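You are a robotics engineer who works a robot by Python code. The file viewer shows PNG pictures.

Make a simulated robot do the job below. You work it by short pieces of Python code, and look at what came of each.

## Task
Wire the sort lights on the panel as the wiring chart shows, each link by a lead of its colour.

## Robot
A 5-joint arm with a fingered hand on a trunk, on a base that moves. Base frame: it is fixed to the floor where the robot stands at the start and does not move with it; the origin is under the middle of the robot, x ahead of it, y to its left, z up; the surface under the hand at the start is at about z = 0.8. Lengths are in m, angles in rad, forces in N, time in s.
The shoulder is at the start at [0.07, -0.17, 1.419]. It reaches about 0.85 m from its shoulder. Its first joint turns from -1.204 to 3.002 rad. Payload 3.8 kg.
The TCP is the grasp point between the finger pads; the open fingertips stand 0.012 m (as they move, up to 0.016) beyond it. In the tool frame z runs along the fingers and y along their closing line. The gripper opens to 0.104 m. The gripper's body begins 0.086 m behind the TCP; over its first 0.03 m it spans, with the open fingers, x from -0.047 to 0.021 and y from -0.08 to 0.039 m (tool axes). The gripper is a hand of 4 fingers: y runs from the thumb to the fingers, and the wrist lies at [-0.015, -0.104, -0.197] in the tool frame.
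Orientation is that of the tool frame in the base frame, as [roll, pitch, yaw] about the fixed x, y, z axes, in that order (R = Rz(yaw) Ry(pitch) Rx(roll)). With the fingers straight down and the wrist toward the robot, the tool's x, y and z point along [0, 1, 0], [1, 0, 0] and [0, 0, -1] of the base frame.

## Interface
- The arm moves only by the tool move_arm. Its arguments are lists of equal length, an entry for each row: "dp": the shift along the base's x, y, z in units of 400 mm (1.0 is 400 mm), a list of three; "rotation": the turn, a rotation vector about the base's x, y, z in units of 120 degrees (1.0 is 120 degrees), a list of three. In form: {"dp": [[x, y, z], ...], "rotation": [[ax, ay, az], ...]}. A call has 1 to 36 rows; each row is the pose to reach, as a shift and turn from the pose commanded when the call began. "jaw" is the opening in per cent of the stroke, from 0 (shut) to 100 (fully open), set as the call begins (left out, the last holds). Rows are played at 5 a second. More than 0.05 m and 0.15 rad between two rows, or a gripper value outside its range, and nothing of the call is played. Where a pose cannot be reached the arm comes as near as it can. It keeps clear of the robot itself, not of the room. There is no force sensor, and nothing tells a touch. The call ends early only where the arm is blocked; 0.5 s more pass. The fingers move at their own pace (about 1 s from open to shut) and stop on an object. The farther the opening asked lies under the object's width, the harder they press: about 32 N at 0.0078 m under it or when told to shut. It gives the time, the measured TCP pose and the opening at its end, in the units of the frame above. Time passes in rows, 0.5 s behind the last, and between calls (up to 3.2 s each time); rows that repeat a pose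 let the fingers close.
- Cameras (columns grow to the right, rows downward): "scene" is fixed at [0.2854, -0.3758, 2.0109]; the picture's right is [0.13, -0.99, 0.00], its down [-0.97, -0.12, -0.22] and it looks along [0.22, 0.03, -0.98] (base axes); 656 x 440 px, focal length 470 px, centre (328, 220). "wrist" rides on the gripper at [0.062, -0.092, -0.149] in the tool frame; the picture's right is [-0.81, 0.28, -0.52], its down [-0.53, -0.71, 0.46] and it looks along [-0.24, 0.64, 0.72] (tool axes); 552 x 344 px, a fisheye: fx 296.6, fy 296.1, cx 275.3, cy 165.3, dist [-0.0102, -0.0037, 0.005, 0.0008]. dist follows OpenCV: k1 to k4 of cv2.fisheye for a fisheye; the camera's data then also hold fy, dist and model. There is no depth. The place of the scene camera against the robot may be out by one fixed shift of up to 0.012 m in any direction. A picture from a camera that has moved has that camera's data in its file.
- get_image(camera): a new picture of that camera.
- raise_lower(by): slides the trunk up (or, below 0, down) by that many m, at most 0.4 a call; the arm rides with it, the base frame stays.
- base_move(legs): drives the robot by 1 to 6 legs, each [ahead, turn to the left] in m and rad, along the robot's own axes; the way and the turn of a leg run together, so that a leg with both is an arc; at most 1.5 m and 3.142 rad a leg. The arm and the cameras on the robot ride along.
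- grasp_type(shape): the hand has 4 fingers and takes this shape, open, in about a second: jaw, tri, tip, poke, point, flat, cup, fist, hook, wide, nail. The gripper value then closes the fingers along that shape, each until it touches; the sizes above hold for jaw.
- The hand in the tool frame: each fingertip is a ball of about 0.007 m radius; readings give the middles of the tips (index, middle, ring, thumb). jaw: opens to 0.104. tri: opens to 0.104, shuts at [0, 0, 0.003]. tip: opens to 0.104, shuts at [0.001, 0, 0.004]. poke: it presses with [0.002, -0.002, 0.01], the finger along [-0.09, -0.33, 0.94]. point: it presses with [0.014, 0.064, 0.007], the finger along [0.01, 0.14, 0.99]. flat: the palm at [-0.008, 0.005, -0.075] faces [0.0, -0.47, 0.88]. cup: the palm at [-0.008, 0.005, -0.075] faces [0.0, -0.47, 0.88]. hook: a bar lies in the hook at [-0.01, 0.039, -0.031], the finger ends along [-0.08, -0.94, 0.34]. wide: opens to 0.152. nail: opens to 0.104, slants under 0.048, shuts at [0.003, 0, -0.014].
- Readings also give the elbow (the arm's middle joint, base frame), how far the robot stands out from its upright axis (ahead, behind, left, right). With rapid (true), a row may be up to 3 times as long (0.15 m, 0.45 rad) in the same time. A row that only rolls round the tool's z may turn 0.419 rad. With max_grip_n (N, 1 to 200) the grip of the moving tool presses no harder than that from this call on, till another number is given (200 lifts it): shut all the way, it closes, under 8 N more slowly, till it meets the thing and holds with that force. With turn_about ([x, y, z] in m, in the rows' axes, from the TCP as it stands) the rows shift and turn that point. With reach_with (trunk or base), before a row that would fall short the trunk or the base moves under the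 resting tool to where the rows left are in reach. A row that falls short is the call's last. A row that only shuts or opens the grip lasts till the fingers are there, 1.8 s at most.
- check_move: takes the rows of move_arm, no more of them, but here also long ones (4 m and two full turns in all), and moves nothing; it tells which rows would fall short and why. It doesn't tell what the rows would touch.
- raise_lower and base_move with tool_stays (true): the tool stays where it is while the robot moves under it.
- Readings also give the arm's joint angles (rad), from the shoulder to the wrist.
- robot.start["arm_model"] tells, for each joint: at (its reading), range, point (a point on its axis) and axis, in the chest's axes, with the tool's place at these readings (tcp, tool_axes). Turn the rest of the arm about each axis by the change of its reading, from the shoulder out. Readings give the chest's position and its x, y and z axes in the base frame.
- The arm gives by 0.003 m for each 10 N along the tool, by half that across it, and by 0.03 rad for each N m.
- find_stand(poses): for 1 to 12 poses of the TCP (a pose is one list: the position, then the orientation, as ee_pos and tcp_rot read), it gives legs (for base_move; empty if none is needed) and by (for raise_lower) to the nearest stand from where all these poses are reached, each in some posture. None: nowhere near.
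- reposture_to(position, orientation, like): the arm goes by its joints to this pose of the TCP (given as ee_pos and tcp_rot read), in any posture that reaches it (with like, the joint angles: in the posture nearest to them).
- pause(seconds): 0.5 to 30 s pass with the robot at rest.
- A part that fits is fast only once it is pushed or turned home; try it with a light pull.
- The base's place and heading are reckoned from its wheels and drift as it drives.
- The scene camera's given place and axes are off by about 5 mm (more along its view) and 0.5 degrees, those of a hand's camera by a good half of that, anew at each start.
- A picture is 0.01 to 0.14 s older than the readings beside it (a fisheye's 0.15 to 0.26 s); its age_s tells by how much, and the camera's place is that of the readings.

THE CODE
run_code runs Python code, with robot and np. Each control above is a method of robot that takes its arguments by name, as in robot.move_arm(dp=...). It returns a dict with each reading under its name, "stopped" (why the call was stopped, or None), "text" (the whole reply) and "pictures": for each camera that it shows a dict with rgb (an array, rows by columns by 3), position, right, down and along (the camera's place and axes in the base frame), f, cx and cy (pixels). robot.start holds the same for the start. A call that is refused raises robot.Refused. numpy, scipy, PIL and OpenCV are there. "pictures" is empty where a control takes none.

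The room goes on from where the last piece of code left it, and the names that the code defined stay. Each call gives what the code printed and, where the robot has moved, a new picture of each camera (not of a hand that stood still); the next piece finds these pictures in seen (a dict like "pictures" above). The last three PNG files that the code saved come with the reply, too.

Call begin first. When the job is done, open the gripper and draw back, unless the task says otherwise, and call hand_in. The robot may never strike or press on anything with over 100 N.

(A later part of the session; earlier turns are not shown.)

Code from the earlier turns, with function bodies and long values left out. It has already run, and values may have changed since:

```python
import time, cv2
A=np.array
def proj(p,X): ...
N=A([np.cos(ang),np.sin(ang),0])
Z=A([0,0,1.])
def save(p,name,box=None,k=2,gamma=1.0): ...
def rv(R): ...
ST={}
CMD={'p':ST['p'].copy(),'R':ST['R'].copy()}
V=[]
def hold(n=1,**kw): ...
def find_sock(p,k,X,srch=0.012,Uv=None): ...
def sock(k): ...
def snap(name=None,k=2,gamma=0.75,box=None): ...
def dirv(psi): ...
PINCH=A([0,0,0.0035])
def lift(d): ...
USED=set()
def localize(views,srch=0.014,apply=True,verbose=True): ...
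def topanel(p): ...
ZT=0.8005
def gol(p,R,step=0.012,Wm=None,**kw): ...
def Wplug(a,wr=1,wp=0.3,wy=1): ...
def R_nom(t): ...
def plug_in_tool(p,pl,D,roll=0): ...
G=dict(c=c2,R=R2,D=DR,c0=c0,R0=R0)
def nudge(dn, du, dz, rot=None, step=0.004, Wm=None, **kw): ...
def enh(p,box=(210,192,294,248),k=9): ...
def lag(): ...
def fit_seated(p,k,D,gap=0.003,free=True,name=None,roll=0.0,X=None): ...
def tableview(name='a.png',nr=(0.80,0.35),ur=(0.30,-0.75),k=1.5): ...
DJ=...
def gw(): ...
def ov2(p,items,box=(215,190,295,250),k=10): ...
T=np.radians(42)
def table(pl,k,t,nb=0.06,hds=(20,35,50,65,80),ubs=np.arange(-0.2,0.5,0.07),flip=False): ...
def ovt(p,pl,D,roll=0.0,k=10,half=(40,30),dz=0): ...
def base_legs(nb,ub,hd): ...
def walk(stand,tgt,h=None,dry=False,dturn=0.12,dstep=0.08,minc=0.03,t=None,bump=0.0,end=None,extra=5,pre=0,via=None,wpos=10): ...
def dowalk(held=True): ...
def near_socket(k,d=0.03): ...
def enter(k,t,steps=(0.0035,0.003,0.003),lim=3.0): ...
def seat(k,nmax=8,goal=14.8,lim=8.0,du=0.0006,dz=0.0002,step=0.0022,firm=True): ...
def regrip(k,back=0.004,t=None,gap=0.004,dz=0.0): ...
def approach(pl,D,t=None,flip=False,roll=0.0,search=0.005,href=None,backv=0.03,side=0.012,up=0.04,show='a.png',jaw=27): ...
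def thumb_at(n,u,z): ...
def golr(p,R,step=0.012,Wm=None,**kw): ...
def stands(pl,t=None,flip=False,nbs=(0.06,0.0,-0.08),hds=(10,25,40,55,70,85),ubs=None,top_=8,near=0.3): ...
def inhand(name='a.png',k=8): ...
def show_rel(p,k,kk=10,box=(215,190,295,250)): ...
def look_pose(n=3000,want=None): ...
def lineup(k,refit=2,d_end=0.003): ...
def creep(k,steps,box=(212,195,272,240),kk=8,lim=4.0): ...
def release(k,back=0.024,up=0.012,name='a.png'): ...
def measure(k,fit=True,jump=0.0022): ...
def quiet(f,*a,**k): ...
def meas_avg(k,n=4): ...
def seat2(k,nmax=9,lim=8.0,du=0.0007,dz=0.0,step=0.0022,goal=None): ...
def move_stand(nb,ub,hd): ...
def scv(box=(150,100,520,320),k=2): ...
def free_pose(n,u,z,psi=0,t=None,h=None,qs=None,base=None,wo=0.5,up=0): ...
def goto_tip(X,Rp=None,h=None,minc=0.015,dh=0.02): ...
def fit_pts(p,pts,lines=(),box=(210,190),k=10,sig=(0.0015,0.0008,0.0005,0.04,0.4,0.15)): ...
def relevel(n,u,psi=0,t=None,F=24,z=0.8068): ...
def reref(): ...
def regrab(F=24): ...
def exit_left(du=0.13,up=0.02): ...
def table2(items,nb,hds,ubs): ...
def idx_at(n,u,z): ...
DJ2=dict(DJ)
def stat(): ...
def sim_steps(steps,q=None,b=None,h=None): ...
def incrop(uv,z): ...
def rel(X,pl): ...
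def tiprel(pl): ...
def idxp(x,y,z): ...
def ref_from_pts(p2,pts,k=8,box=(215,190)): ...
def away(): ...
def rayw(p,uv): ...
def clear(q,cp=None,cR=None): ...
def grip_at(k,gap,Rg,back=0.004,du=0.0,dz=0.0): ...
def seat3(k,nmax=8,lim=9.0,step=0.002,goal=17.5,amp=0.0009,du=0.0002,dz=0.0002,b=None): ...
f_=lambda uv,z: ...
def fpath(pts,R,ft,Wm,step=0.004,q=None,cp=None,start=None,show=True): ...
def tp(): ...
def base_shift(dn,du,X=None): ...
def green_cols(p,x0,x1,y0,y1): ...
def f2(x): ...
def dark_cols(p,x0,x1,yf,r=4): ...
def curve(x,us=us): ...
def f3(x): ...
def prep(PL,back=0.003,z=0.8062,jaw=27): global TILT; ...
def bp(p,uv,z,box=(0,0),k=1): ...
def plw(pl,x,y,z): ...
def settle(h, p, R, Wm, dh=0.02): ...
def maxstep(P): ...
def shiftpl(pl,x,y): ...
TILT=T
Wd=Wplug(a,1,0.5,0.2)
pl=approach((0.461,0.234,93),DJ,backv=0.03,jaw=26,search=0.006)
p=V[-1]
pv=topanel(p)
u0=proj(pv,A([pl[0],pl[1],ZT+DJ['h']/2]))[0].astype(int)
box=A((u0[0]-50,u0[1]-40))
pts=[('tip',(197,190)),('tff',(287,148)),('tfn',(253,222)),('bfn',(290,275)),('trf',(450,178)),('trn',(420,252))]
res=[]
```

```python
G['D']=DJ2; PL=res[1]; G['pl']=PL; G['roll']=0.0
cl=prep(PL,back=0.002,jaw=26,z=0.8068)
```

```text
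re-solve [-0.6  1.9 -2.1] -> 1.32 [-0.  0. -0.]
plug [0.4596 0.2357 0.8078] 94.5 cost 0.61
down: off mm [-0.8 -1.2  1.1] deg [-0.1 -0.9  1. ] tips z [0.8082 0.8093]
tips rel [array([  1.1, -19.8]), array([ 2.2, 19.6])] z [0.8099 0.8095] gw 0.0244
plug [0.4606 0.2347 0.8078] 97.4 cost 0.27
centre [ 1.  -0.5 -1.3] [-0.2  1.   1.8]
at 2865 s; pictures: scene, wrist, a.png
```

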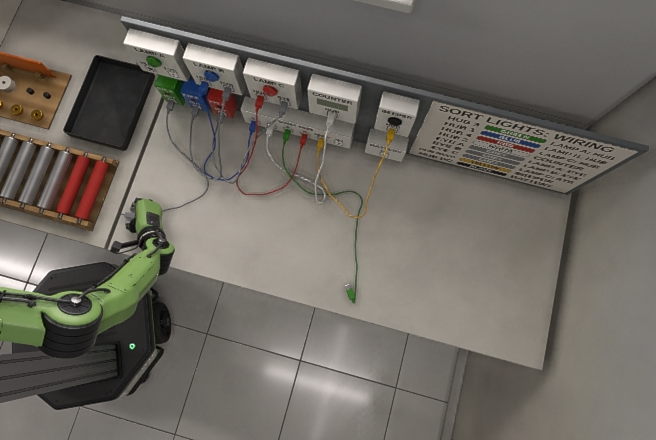

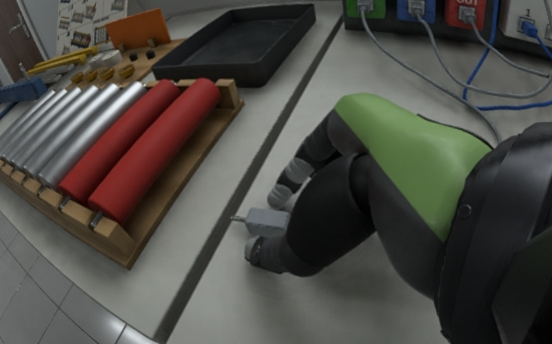

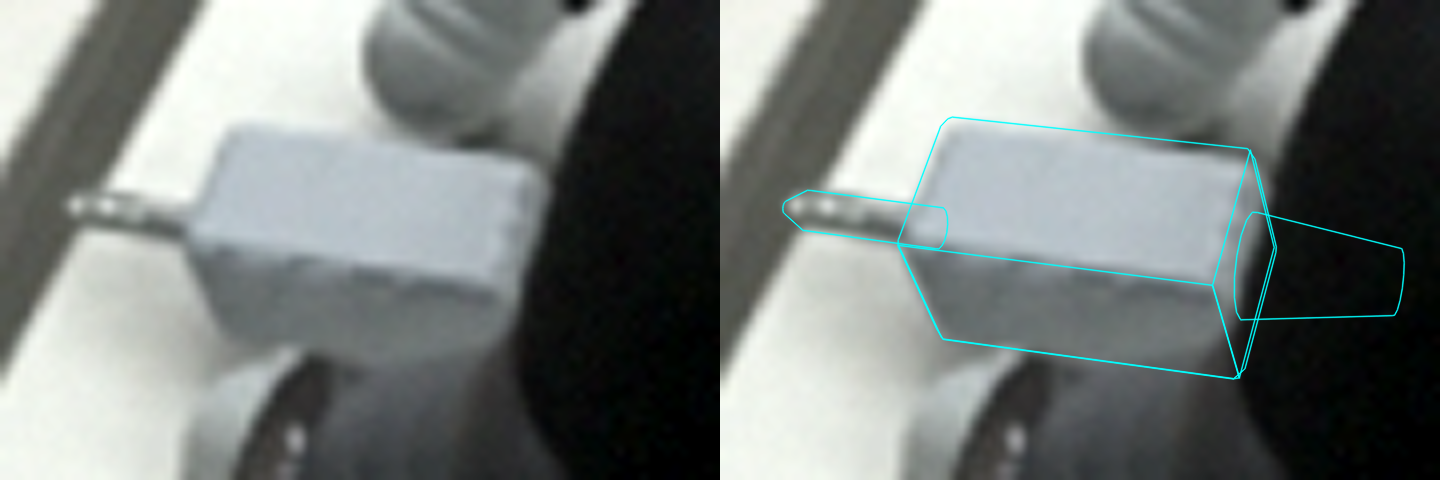

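```python
a=dirv(np.radians(97)); gol(CMD['p']-0.0015*a-0.001*Z,CMD['R'],Wm=Wplug(a,1,0.6,0.7)); hold(1); tiprel(G['pl'])
regrab(); print(gw()); lift(0.025); print(gw()); lift(0.03); p=inhand(); print(gw()); lift(0.03)
walk(None,(0.62,0.16,1.045,0),dry=True,extra=9,via=(-0.03,0.0),bump=0.03)
```

```text
tips rel [array([ -1.4, -19. ]), array([ 0.4, 21.3])] z [0.8088 0.8096] gw 0.0254
grip 0.0107 0.0099 [0.0011, 0.0138, 0.0038] [0.002, -0.008, 0.0021]
plug [0.4562 0.2304 0.8078] 85.6 cost 0.78
 table: centre [-2.7  7.7  0.7] [ 0.4  0.8 -9.5]
0.0068
0.009
in hand: centre [-1.9  1.5  4.8] roll,pitch,yaw [ 1.7  4.5 -1.9] tip [25.5  0.7  2.6] cost 0.29
0.009
end h 1.447 [-0.55  1.1   1.93 -1.4   2.88] [-0. -0. -0.]
[0, 0] h 1.44 [-0.91, 1.06, 1.45, 0.34, 1.97] [0.47, 0.22, 0.92] psi 84 up -6 c 0.064
[0, 0] h 1.47 [-0.94, 1.11, 1.56, 0.08, 2.18] [0.48, 0.22, 0.95] psi 73 up -11 c 0.085
[0, 0] h 1.48 [-0.96, 1.18, 1.69, -0.23, 2.38] [0.49, 0.21, 0.97] psi 62 up -17 c 0.110
[0, 0] h 1.48 [-0.95, 1.22, 1.84, -0.6, 2.55] [0.52, 0.21, 0.98] psi 47 up -22 c 0.128
[0, 0] h 1.48 [-0.9, 1.2, 1.93, -0.9, 2.68] [0.53, 0.2, 1.0] psi 31 up -21 c 0.140
[0, 0] h 1.48 [-0.83, 1.16, 1.96, -1.08, 2.77] [0.55, 0.19, 1.02] psi 19 up -18 c 0.156
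[0, 0] h 1.48 [-0.74, 1.13, 1.96, -1.21, 2.83] [0.57, 0.18, 1.03] psi 10 up -13 c 0.168
[0, 0] h 1.47 [-0.65, 1.11, 1.95, -1.31, 2.86] [0.59, 0.17, 1.04] psi 4 up -9 c 0.175
[0, 0] h 1.45 [-0.55, 1.1, 1.93, -1.4, 2.88] [0.62, 0.16, 1.05] psi -2 up -5 c 0.154
walk [] ok
at 2872 s; pictures: scene, wrist, a.png
```

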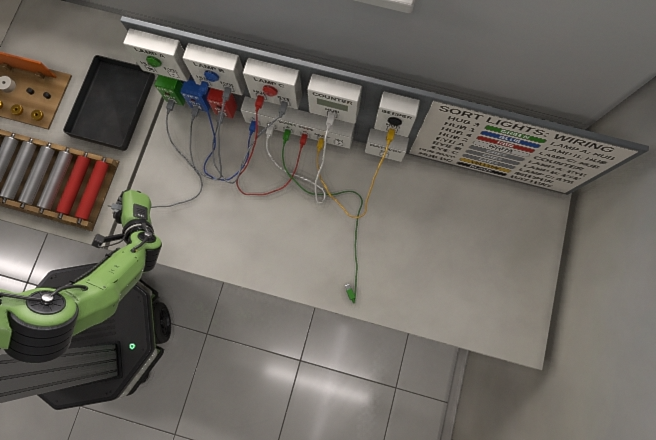

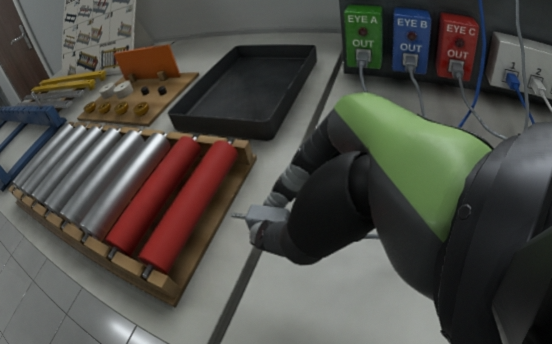

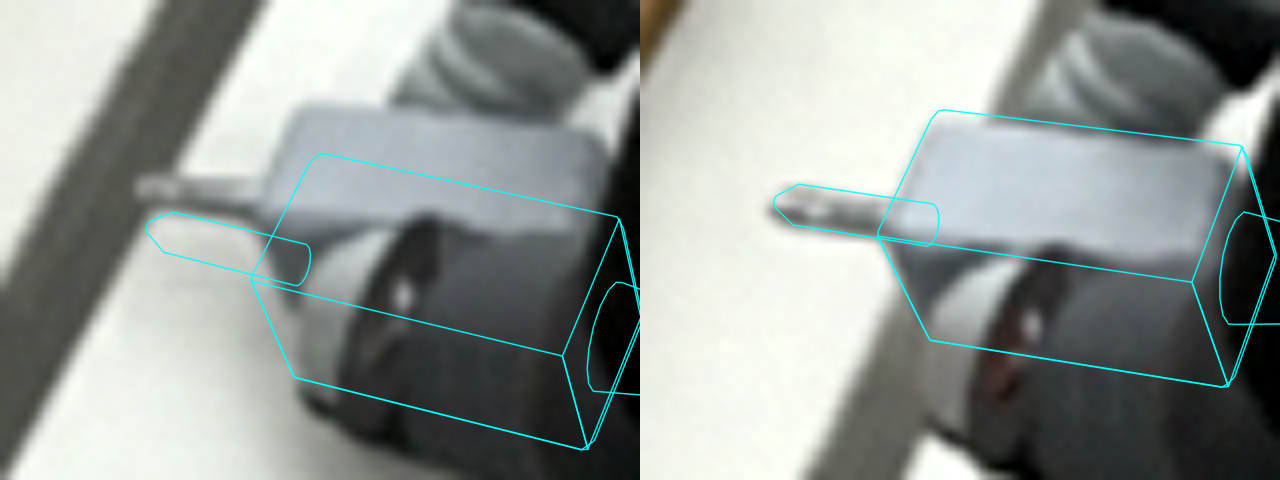

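```python
print(ST['r']['fingertips'][0],ST['r']['fingertips'][3])
hold(1); p=snap(); save(np.hstack([enh(G['ref'],box=(215,190,295,250),k=8),enh(p,box=(215,190,295,250),k=8)]),'a.png',k=1)
```

```text
[0.0003, 0.0128, 0.0035] [0.0027, -0.0099, 0.0033]
at 2872 s; pictures: scene, wrist, a.png
```

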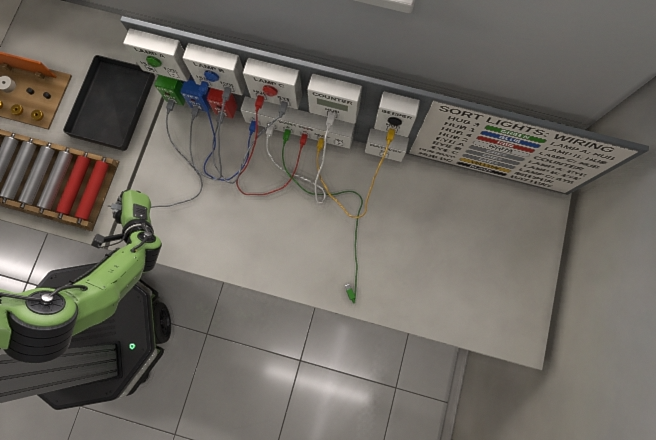

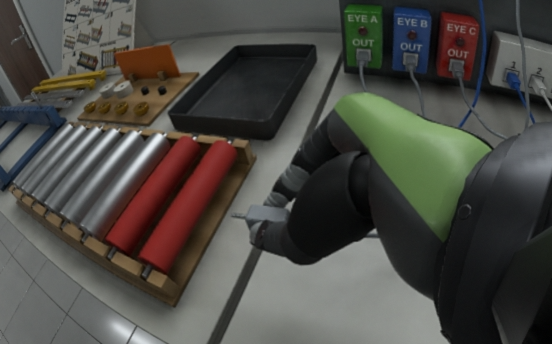

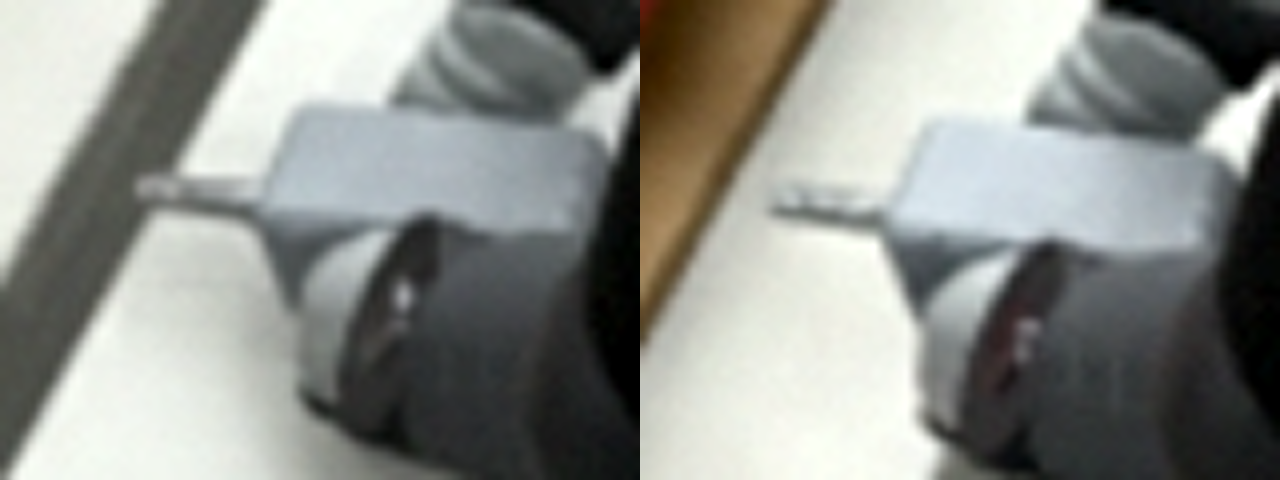

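```python
G['pl']=(0.4606,0.2347,97.4)
plr=ref_from_pts(G['ref'],[('tip',(136,186)),('tff',(300,105)),('tfn',(258,215)),('trf',(590,130))])
c0,R0=plug_in_tool(G['ref'],plr,DJ2,0); Rn=R_nom(TILT); cl=Rn.T@(c0-PINCH); print(np.round(cl*1e3,1),np.round(np.degrees(rv(Rn.T@R0)),1))
G['c0']=c0+Rn@A([0,0.0014,0]); G['R0']=R0; G['pl']=plr
c,R=fit_pts(p,[('tip',(128,203)),('tff',(288,120)),('tfn',(245,230)),('trf',(578,152))],box=A((215,190)),k=8)
G.update(c=c,R=R,c0=c,R0=R)
save(np.hstack([ov2(G['ref'],[(c0,R0,DJ2)],k=8),ov2(p,[(c,R,DJ2)],k=8)]),'a.png',k=1)
walk(None,(0.63,0.16,1.045,0),dry=True,extra=9,via=(-0.03,0.0),bump=0.03)
```

```text
[ 0.4665  0.234  96.6379] [-0.1  0.1 -0.7 -1.2 -1.6  0.9  2.2 -0.1]
[ 0.  -2.9  0.6] [0.5 0.7 1.5]
pts: centre [ 0.8 -1.2 -0. ] rpy [ 2.4  3.6 -0.9] tip [28.2 -1.6 -1.8] res [ 1.   0.4 -0.5 -1.6 -3.9  1.5  3.4 -0.8  0.5  0.3 -1.2  0.8  0.1 -0.3]
end h 1.447 [-0.5   1.08  1.9  -1.39  2.83] [-0. -0. -0.]
[0, 0] h 1.44 [-0.9, 1.06, 1.45, 0.34, 1.96] [0.47, 0.22, 0.92] psi 85 up -6 c 0.065
[0, 0] h 1.47 [-0.94, 1.11, 1.55, 0.09, 2.16] [0.48, 0.22, 0.95] psi 75 up -10 c 0.086
[0, 0] h 1.48 [-0.96, 1.18, 1.68, -0.21, 2.35] [0.5, 0.21, 0.97] psi 64 up -16 c 0.110
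[0, 0] h 1.48 [-0.94, 1.22, 1.82, -0.57, 2.52] [0.52, 0.21, 0.98] psi 49 up -20 c 0.128
[0, 0] h 1.48 [-0.89, 1.2, 1.91, -0.88, 2.64] [0.54, 0.2, 1.0] psi 34 up -20 c 0.140
[0, 0] h 1.48 [-0.81, 1.16, 1.94, -1.06, 2.73] [0.55, 0.19, 1.02] psi 22 up -17 c 0.156
[0, 0] h 1.48 [-0.71, 1.12, 1.93, -1.19, 2.79] [0.57, 0.18, 1.03] psi 12 up -12 c 0.168
[0, 0] h 1.47 [-0.61, 1.1, 1.92, -1.3, 2.82] [0.6, 0.17, 1.04] psi 5 up -8 c 0.165
[0, 0] h 1.45 [-0.5, 1.08, 1.9, -1.39, 2.83] [0.63, 0.16, 1.05] psi -1 up -4 c 0.144
walk [] ok
at 2872 s; pictures: a.png
```

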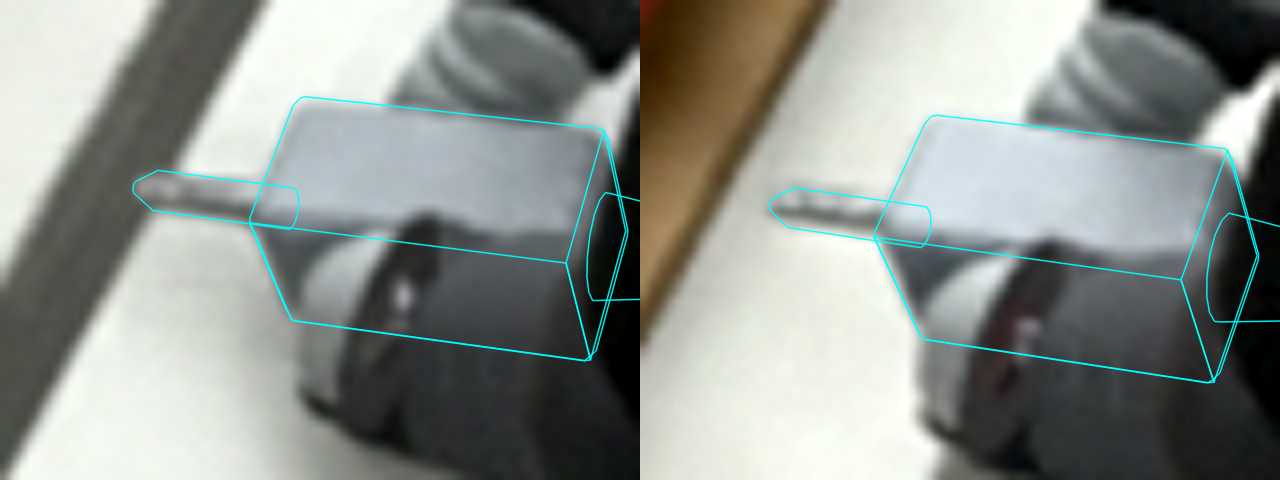

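```python
print(dowalk()); p=inhand('a.png'); localize([p],0.012); localize([p],0.004); print(ST['r']['fingertips'][0],ST['r']['fingertips'][3]); sc=tableview('b.png',nr=(0.80,0.40),ur=(0.40,-0.2),k=1.6)
```

```text
walked [0.057 0.52  1.446] 25.3 tool [0.629 0.159 1.043] gw 0.0082
True
in hand: centre [ 1.8 -1.  -0.4] roll,pitch,yaw [ 2.2 -1.6 -2.1] tip [29.3 -2.   0.3] cost 0.36
localize: too few 1
localize: too few 0
[0.0013, 0.012, 0.0032] [0.0027, -0.0112, 0.0026]
at 2890 s; pictures: scene, wrist, a.png, b.png
```

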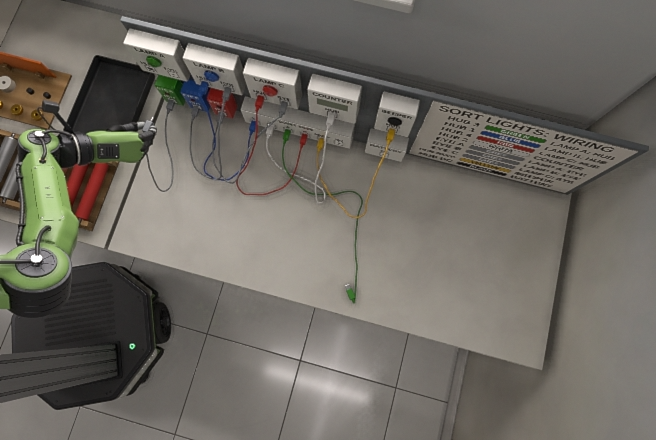

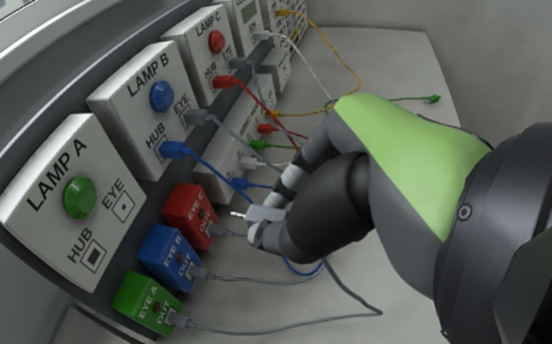

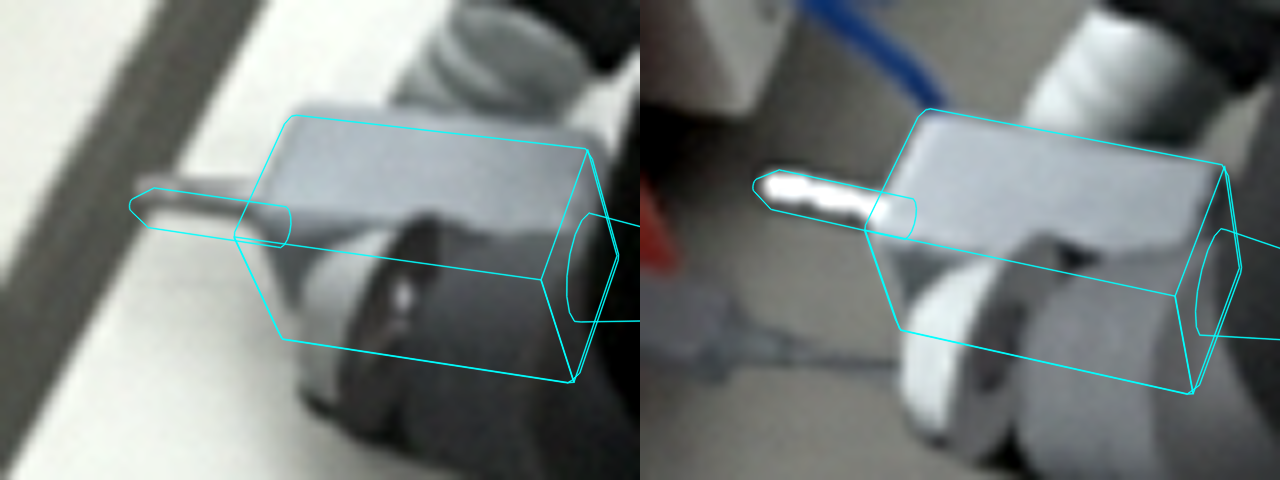

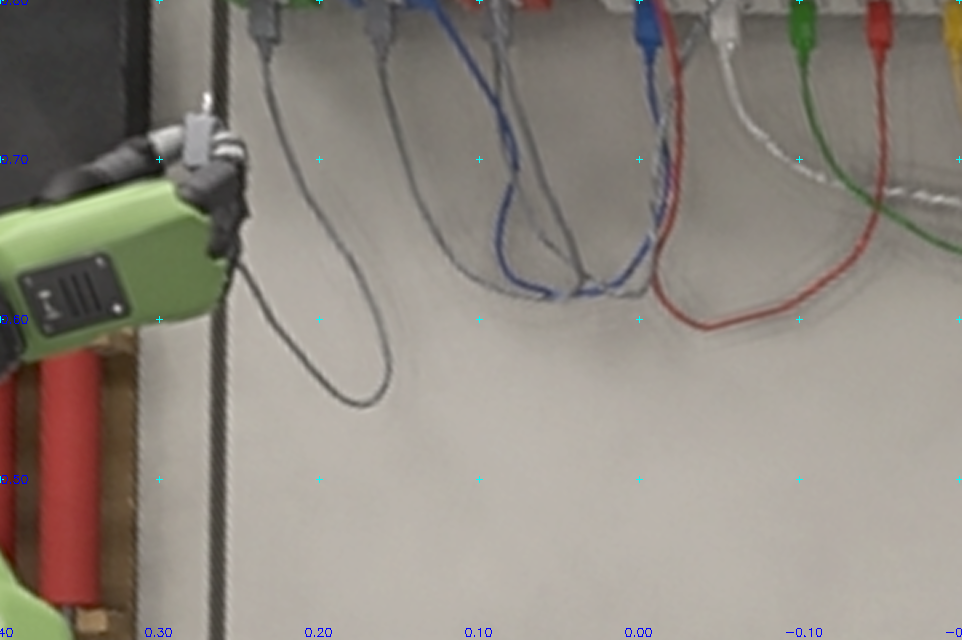

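```python
for k in ('LAh','LAe'): print(k,proj(p,sock(k)),find_sock(p,k,sock(k),0.012),find_sock(p,k,sock(k),0.02))
im=enh(p,box=(40,150,200,300),k=6).copy()
for k in ('LAh','LAe','LBh'):
    u_=(proj(p,sock(k))[0]-[40,150]+0.5)*6; cv2.circle(im,tuple(int(v) for v in u_),4,(255,0,255),-1)
save(im,'a.png',k=1)
```

```text
LAh [[ 97.6842 252.2882]] (array([ 93.4571, 256.2282]), np.float32(0.80011344), array([0.7977, 0.1371, 1.019 ])) (array([ 93.4571, 256.2282]), np.float32(0.80011344), array([0.7977, 0.1371, 1.019 ]))
LAe [[127.5539 203.1819]] (array([123.4668, 206.5004]), np.float32(0.5862873), array([0.792 , 0.0818, 1.0191])) (array([123.4666, 206.5005]), np.float32(0.58628553), array([0.792 , 0.0818, 1.0191]))
at 2890 s; pictures: a.png
```

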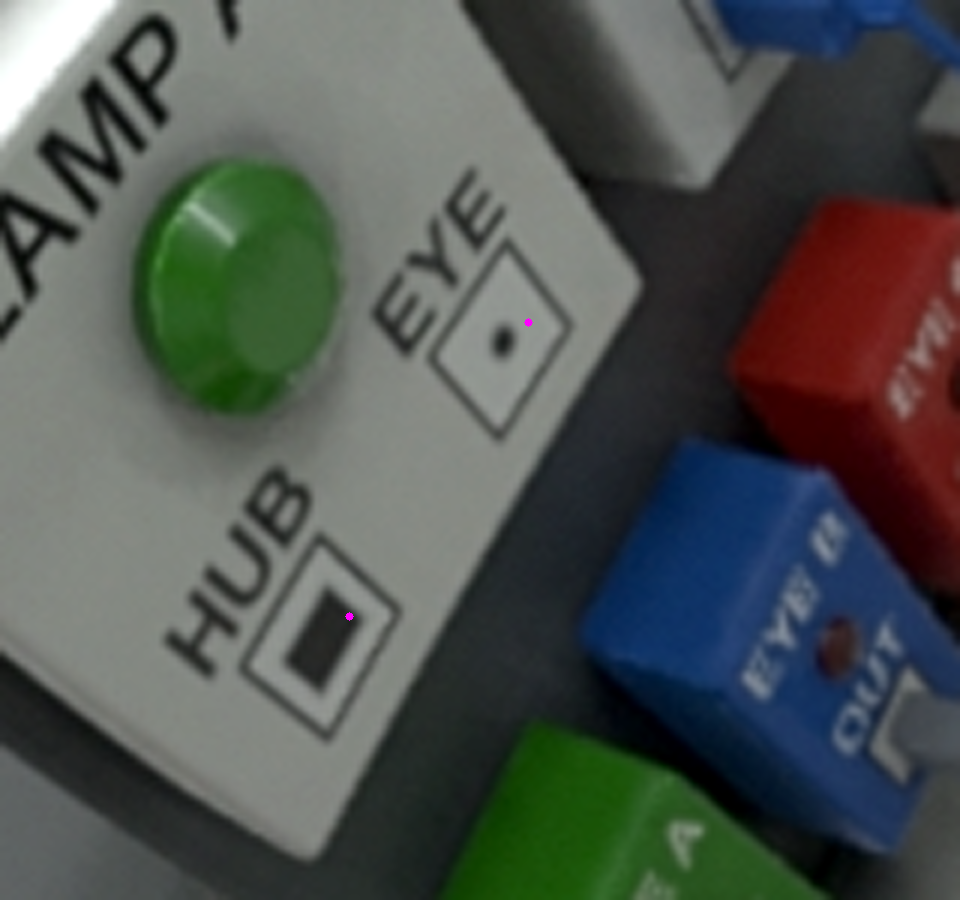

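```python
find_sock0=find_sock
def find_sock(p,k,X,srch,*a_,**kw):
    f=find_sock0(p,k,X,srch,*a_,**kw)
    return f if (not f or k!='LAe') else (f[0],f[1]+0.08,f[2])
localize([p],0.012); localize([p],0.004)
print(near_socket('LAe')); p,t,e=lineup('LAe',refit=2,d_end=0.004); print(ST['r']['fingertips'][0],ST['r']['fingertips'][3])
```

```text
loc ['LAh', 'LAe'] shift mm [1.1 5.2 0.9] yaw deg 0.06 rms 0.04 sig [0.8 0.6 0.7 5.4]
loc ['LAh', 'LAe'] shift mm [ 0.1 -0.   0.8] yaw deg 0.03 rms 0.04 sig [0.8 0.6 0.7 5.4]
insert h 1.376 [ 0.02  0.92  1.55 -1.34  2.3 ] [0. 0. 0.]
True
 seen ['LAh', 'LAe'] shift [-0.3  0.1 -0.2]
in hand: centre [ 1.5 -1.3 -0.3] roll,pitch,yaw [ 2.3  0.9 -2.3] tip [29.  -2.4 -0.8] cost 0.28
 tip to socket mm (n,u,z) [-26.8  -2.7  -1.7] angles [-1.1  1.9 -1.1]
 seen ['LAh', 'LAe'] shift [0.  0.  0.3]
in hand: centre [ 1.5 -1.4 -0.2] roll,pitch,yaw [ 3.2  1.9 -1.3] tip [29.  -2.  -1.1] cost 0.26
 tip to socket mm (n,u,z) [-14.2   0.4  -0.6] angles [0.7 1.8 1.1]
 seen ['LAh', 'LAe'] shift [-1.1  0.3  1.1]
 tip to socket mm (n,u,z) [-4.5 -1.3  0.2] angles [1.3 1.6 0.8]
 seen ['LAh', 'LAe'] shift [-1.1  0.3  1.1]
[ 1.7 -2.7  0.2]
[0.0013, 0.0129, 0.0041] [0.0017, -0.0105, 0.0025]
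at 2902 s; pictures: scene, wrist, b.png, a.png
```

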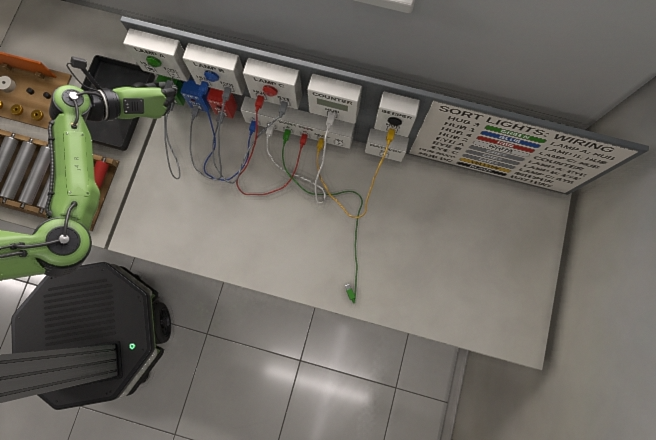

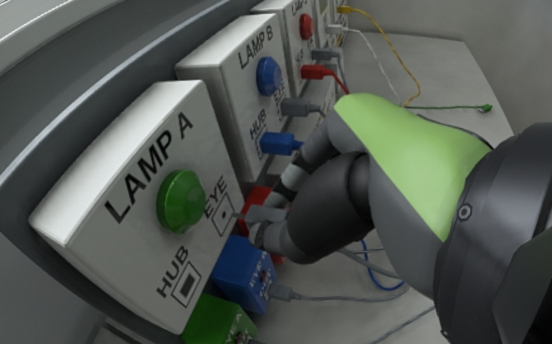

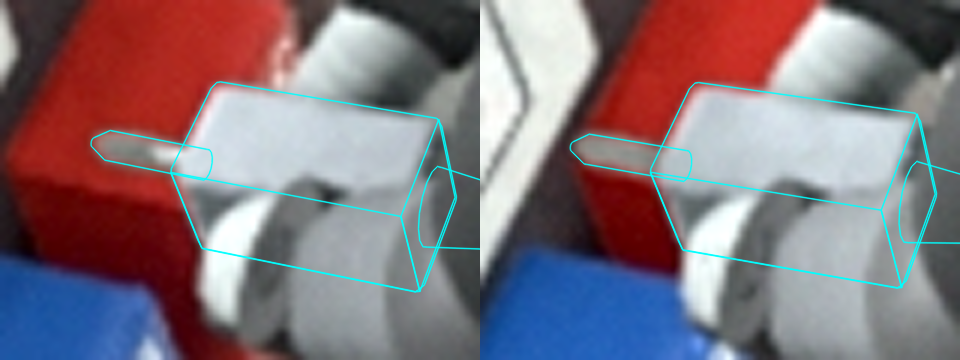

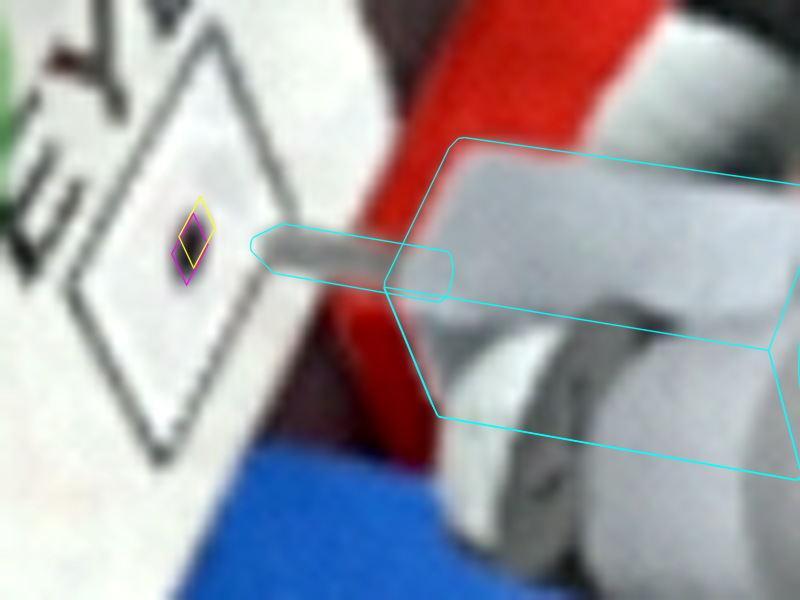

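```python
nudge(0.002,0.0009,0.0,rot=A([0,-0.015,-0.005])); hold(1); p,t,e=measure('LAe',fit=False); print(lag())
save(show_rel(p,'LAe',box=(205,190,285,250)),'a.png',k=1)
```

```text
seen ['LAh', 'LAe'] shift [-0.6 -0.1  0.6]
 tip to socket mm (n,u,z) [-1.9  0.6  0.8] angles [2.1 1.1 1. ]
[ 2.7 -2.2  0.2]
 seen ['LAh', 'LAe'] shift [-0.6 -0.1  0.6]
at 2903 s; pictures: scene, wrist, a.png
```

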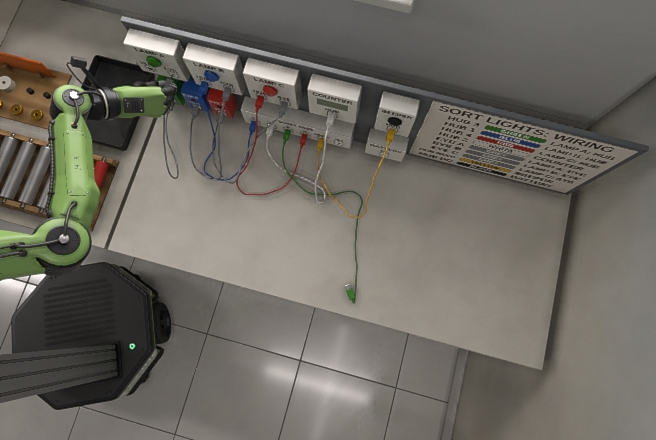

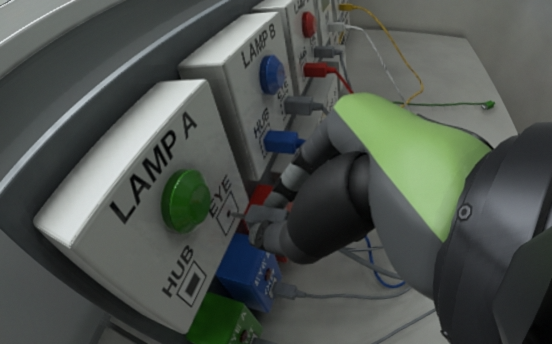

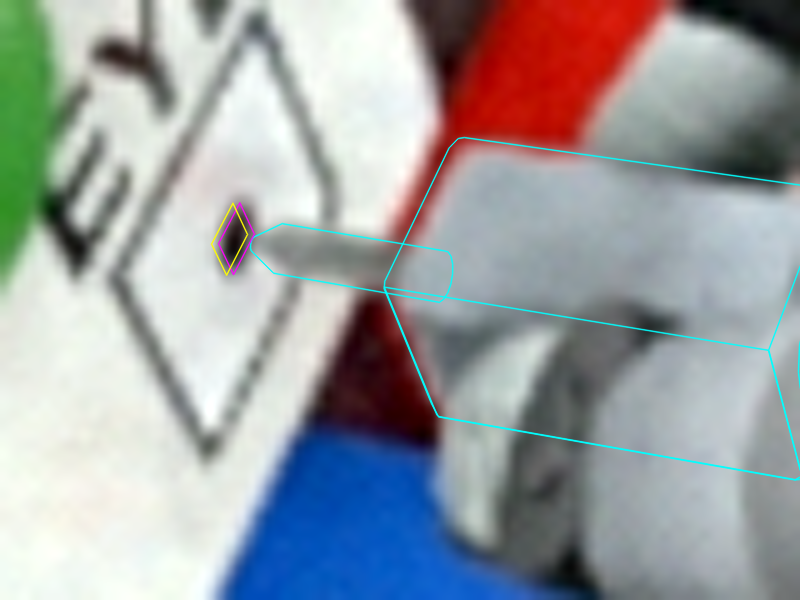

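```python
p=creep('LAe',[(0.0015,-0.0003,-0.0005),0.0015,0.0015,0.0015,0.002,0.002],box=(212,192,272,237),kk=7,lim=0.6)
```

```text
[ 4.3 -2.8  0.1] (array([ 0.5, -0.3,  0.8]), array([2.1, 1.1, 1. ])) 0.0078
[ 3.5 -1.6  0.3] (array([1.2, 0.9, 1. ]), array([2.2, 1.1, 1. ])) 0.0078
[ 1.1 -2.6 -1.1] (array([ 0.3, -0.1, -0.5]), array([2.2, 1.2, 1. ])) 0.0078
[ 2.7 -1.9 -0.2] (array([3.5, 0.6, 0.4]), array([2.1, 1.2, 1.2])) 0.0078
[ 1.8 -2.8 -0.4] (array([ 4.5, -0.3,  0.2]), array([2.3, 1.4, 1.1])) 0.0078
[ 1.9 -3.4  0.2] (array([ 6.6, -1. ,  0.8]), array([2.3, 1.4, 1.1])) 0.0074
at 2908 s; pictures: scene, wrist, a.png
```

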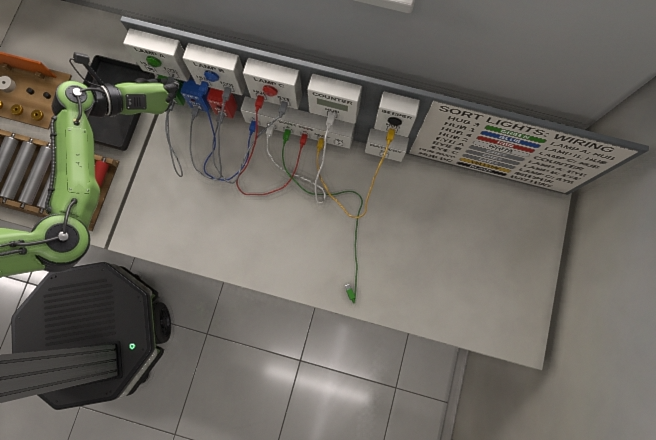

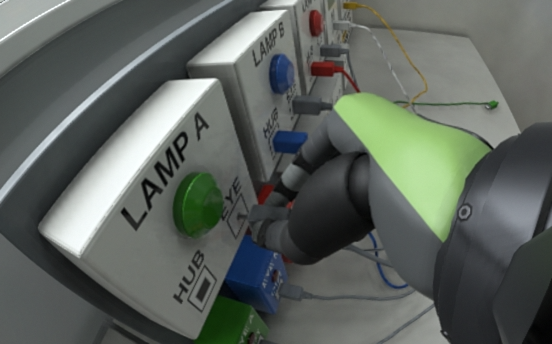

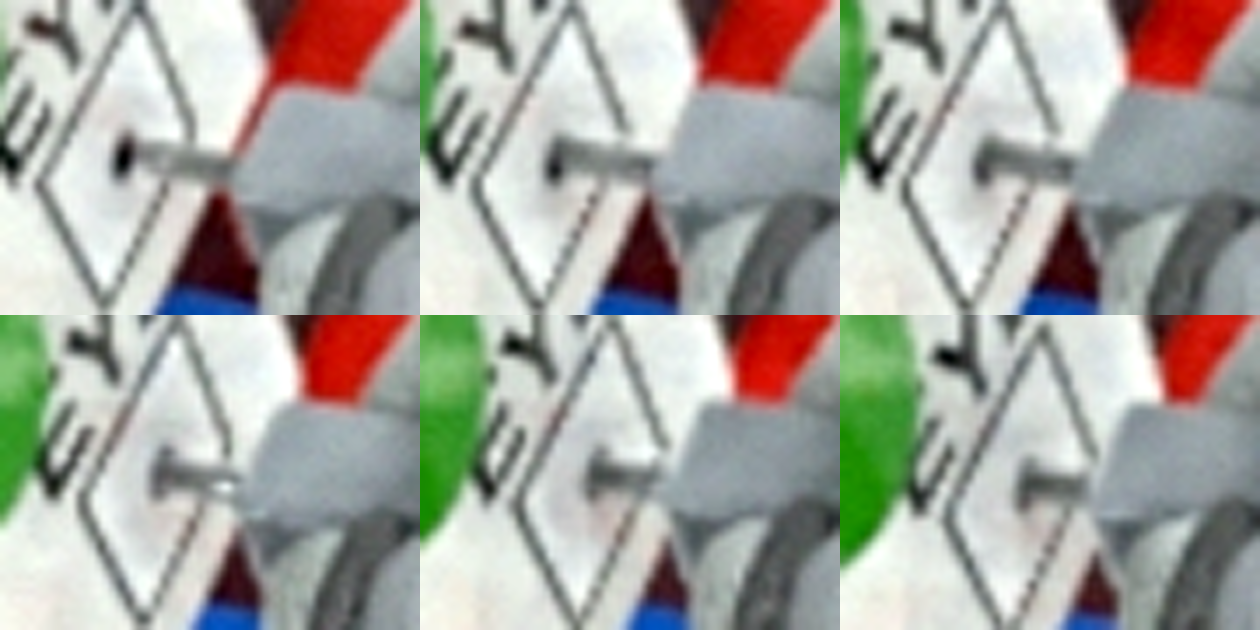

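```python
p=seat3('LAe',nmax=5,lim=3.5,step=0.0012,goal=9.3,amp=0.0009,du=0.0001,dz=0.0,b=3.0)
save(enh(p,box=(200,180,300,260),k=8),'b.png',k=1)
```

```text
[ 2.3 -3.1 -0.2] [ 8.2 -0.4  0.4] 0.0074
[ 0.8 -2.1 -2.1] [ 8.   0.7 -1.5] 0.0074
[ 0.  -2.2 -2.2] [ 8.4  0.7 -1.6] 0.0074
[ 1.  -2.2 -1. ] [10.5  0.7 -0.5] 0.0074
at 2911 s; pictures: scene, wrist, a.png, b.png
```

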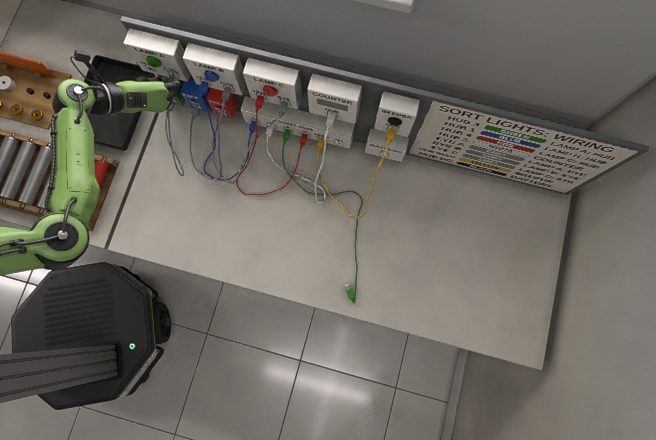

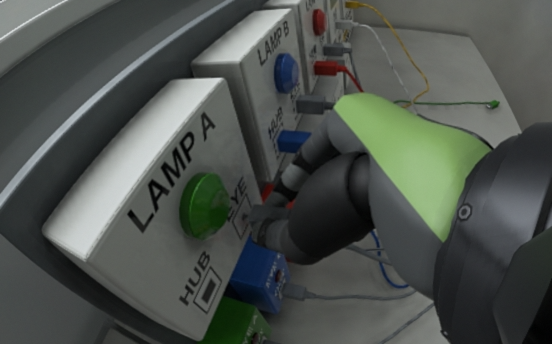

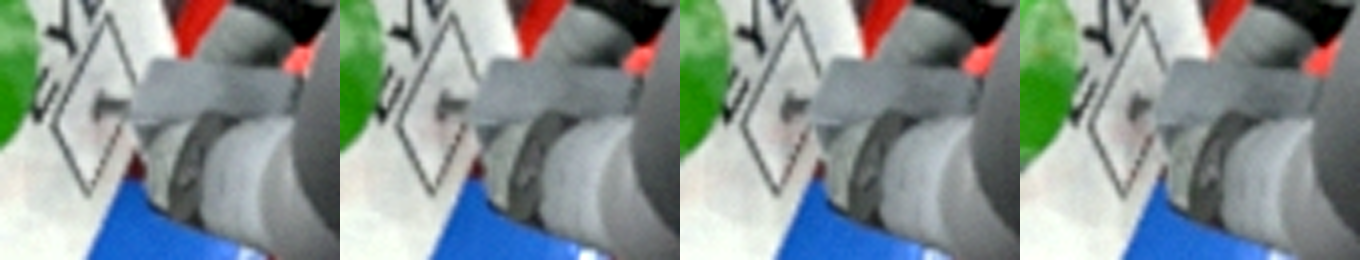

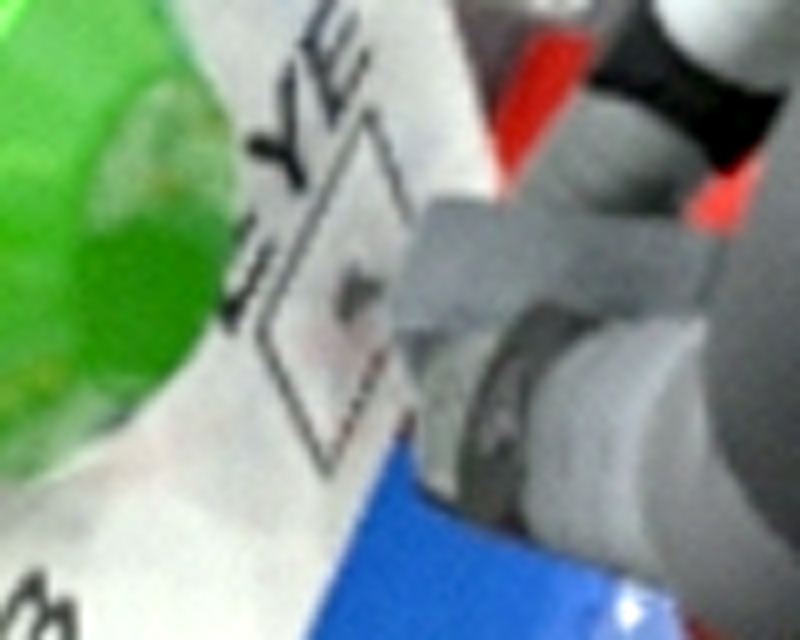

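```python
nudge(-0.0015,0,0); g=regrip('LAe',gap=0.0058); print(g)
p=snap(); save(enh(p,box=(190,160,320,270),k=6),'a.png',k=1)
```

```text
seen ['LAh'] shift [-0.2 -0.5 -0. ]
LAe gap mm 4.7 off [-0.2  0.1] pitch,yaw [0.5 1. ] cost 0.18
regripped 0.0072 [ 3.3 -2.5  0.4] (array([ 9.8, -0.6,  0.5]), array([ 0.2, -0.1, -0.1]))
0.004650582425880384
at 2918 s; pictures: scene, wrist, b.png, a.png
```

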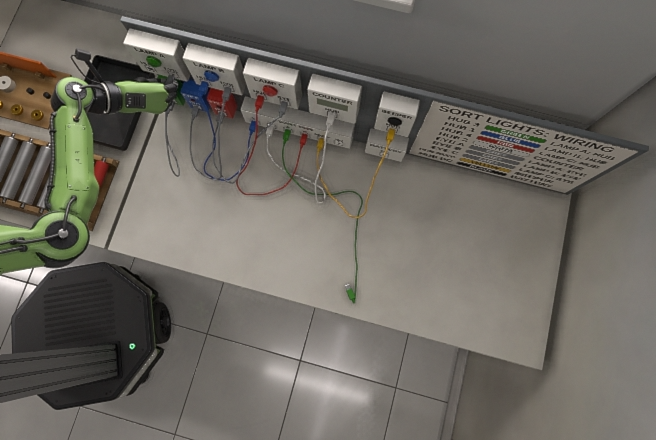

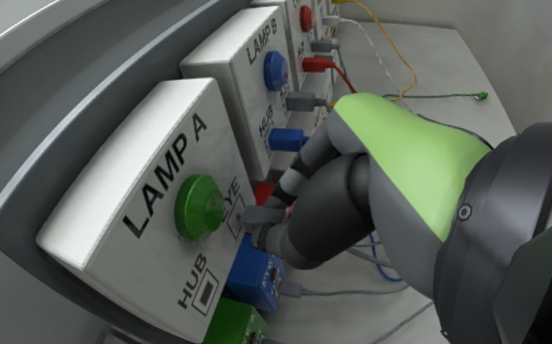

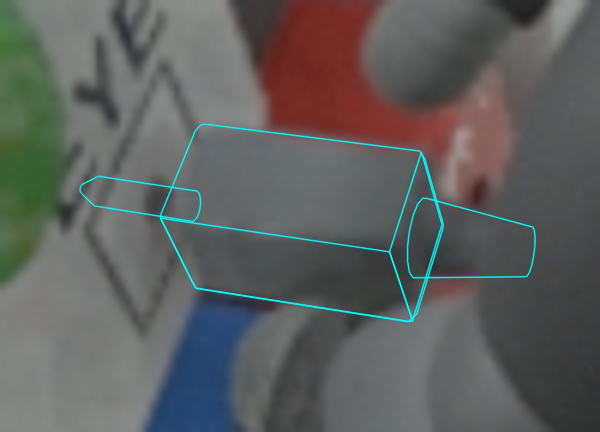

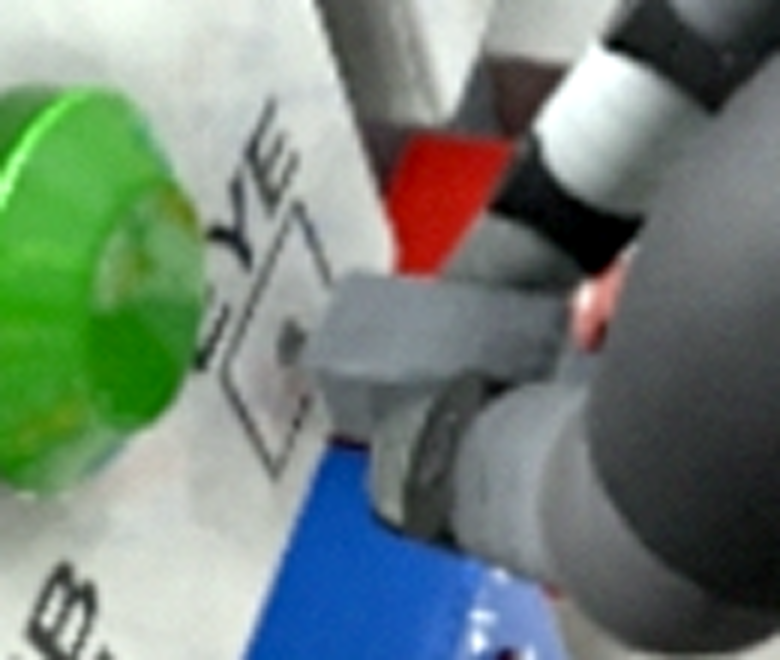

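```python
p=seat3('LAe',nmax=8,lim=8.5,goal=18.0)
save(enh(p,box=(190,160,320,270),k=6),'b.png',k=1)
```

```text
[ 1.8 -3.  -0.1] [10.3 -1.  -0. ] 0.0078
[-0.5 -2.3 -1.4] [10.  -0.1 -1.1] 0.0085
[-0.9 -3.1 -0.9] [11.6 -0.6 -0.5] 0.0085
[-0.8 -3.6 -1.6] [13.7 -0.8 -1. ] 0.0078
[-0.4 -3.3 -2.1] [16.1 -0.4 -1.3] 0.0073
[-3.3 -4.3 -3.5] [15.2 -1.1 -2.6] 0.0073
[-4.8 -4.4 -3.4] [15.7 -1.1 -2.3] 0.0069
[-4.8 -3.8 -1.8] [17.7 -0.3 -0.5] 0.0059
at 2928 s; pictures: scene, wrist, a.png, b.png
```

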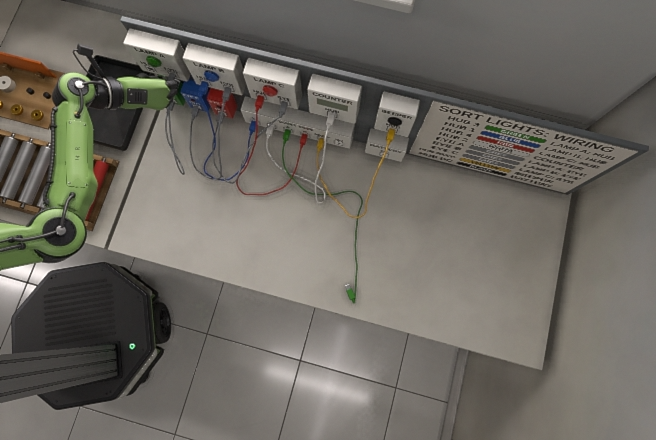

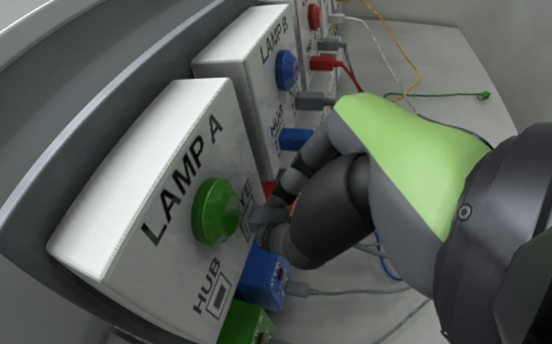

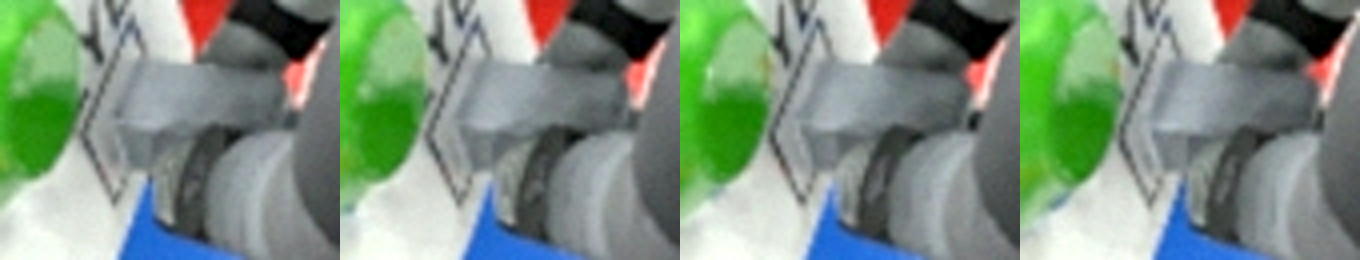

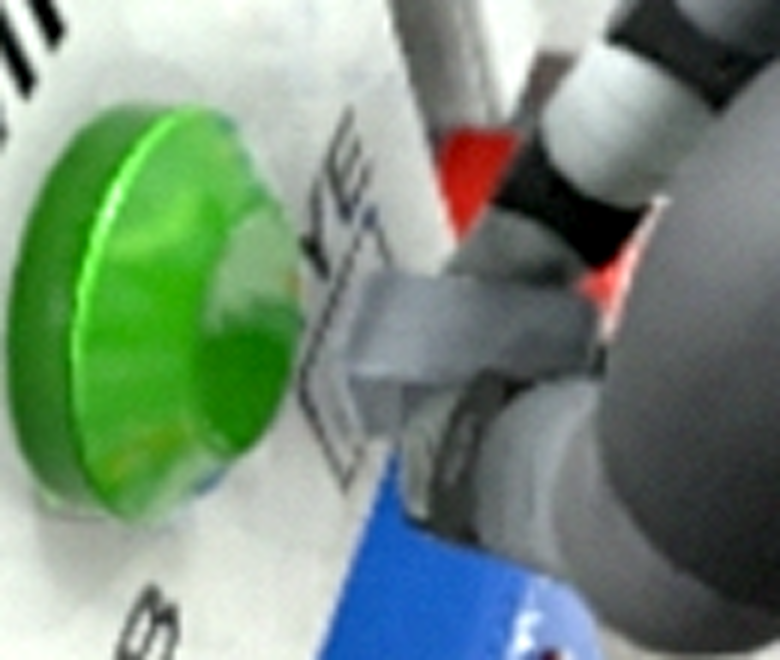

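```python
def release2(k,bias,back=0.024,up=0.012,name='a.png'):
    l=(lag()-A(bias))*1e-3; nudge(min(0,l[0])*0.95,l[1]*0.6,l[2]*0.5); print('unloaded',lag())
    hold(3,jaw=27); golr(CMD['p']-back*N+up*Z,CMD['R'],Wm=Wplug(N,1,1,1)); hold(1); p=snap(); USED.add(k)
    x,X=fit_seated(p,k,G['D'],gap=0.001,name=name); save(enh(p,box=(170,150,310,270),k=6),'b.png',k=1); return p,x
p,x=release2('LAe',(3.0,-2.5,0.0))
```

```text
unloaded [ 1.4 -2.4 -0.3]
 seen ['LAh'] shift [-0.7  0.2 -0.2]
LAe gap mm -0.0 off [-0.1  0.1] pitch,yaw [0.9 0.8] cost 0.23
at 2932 s; pictures: scene, wrist, a.png, b.png
```

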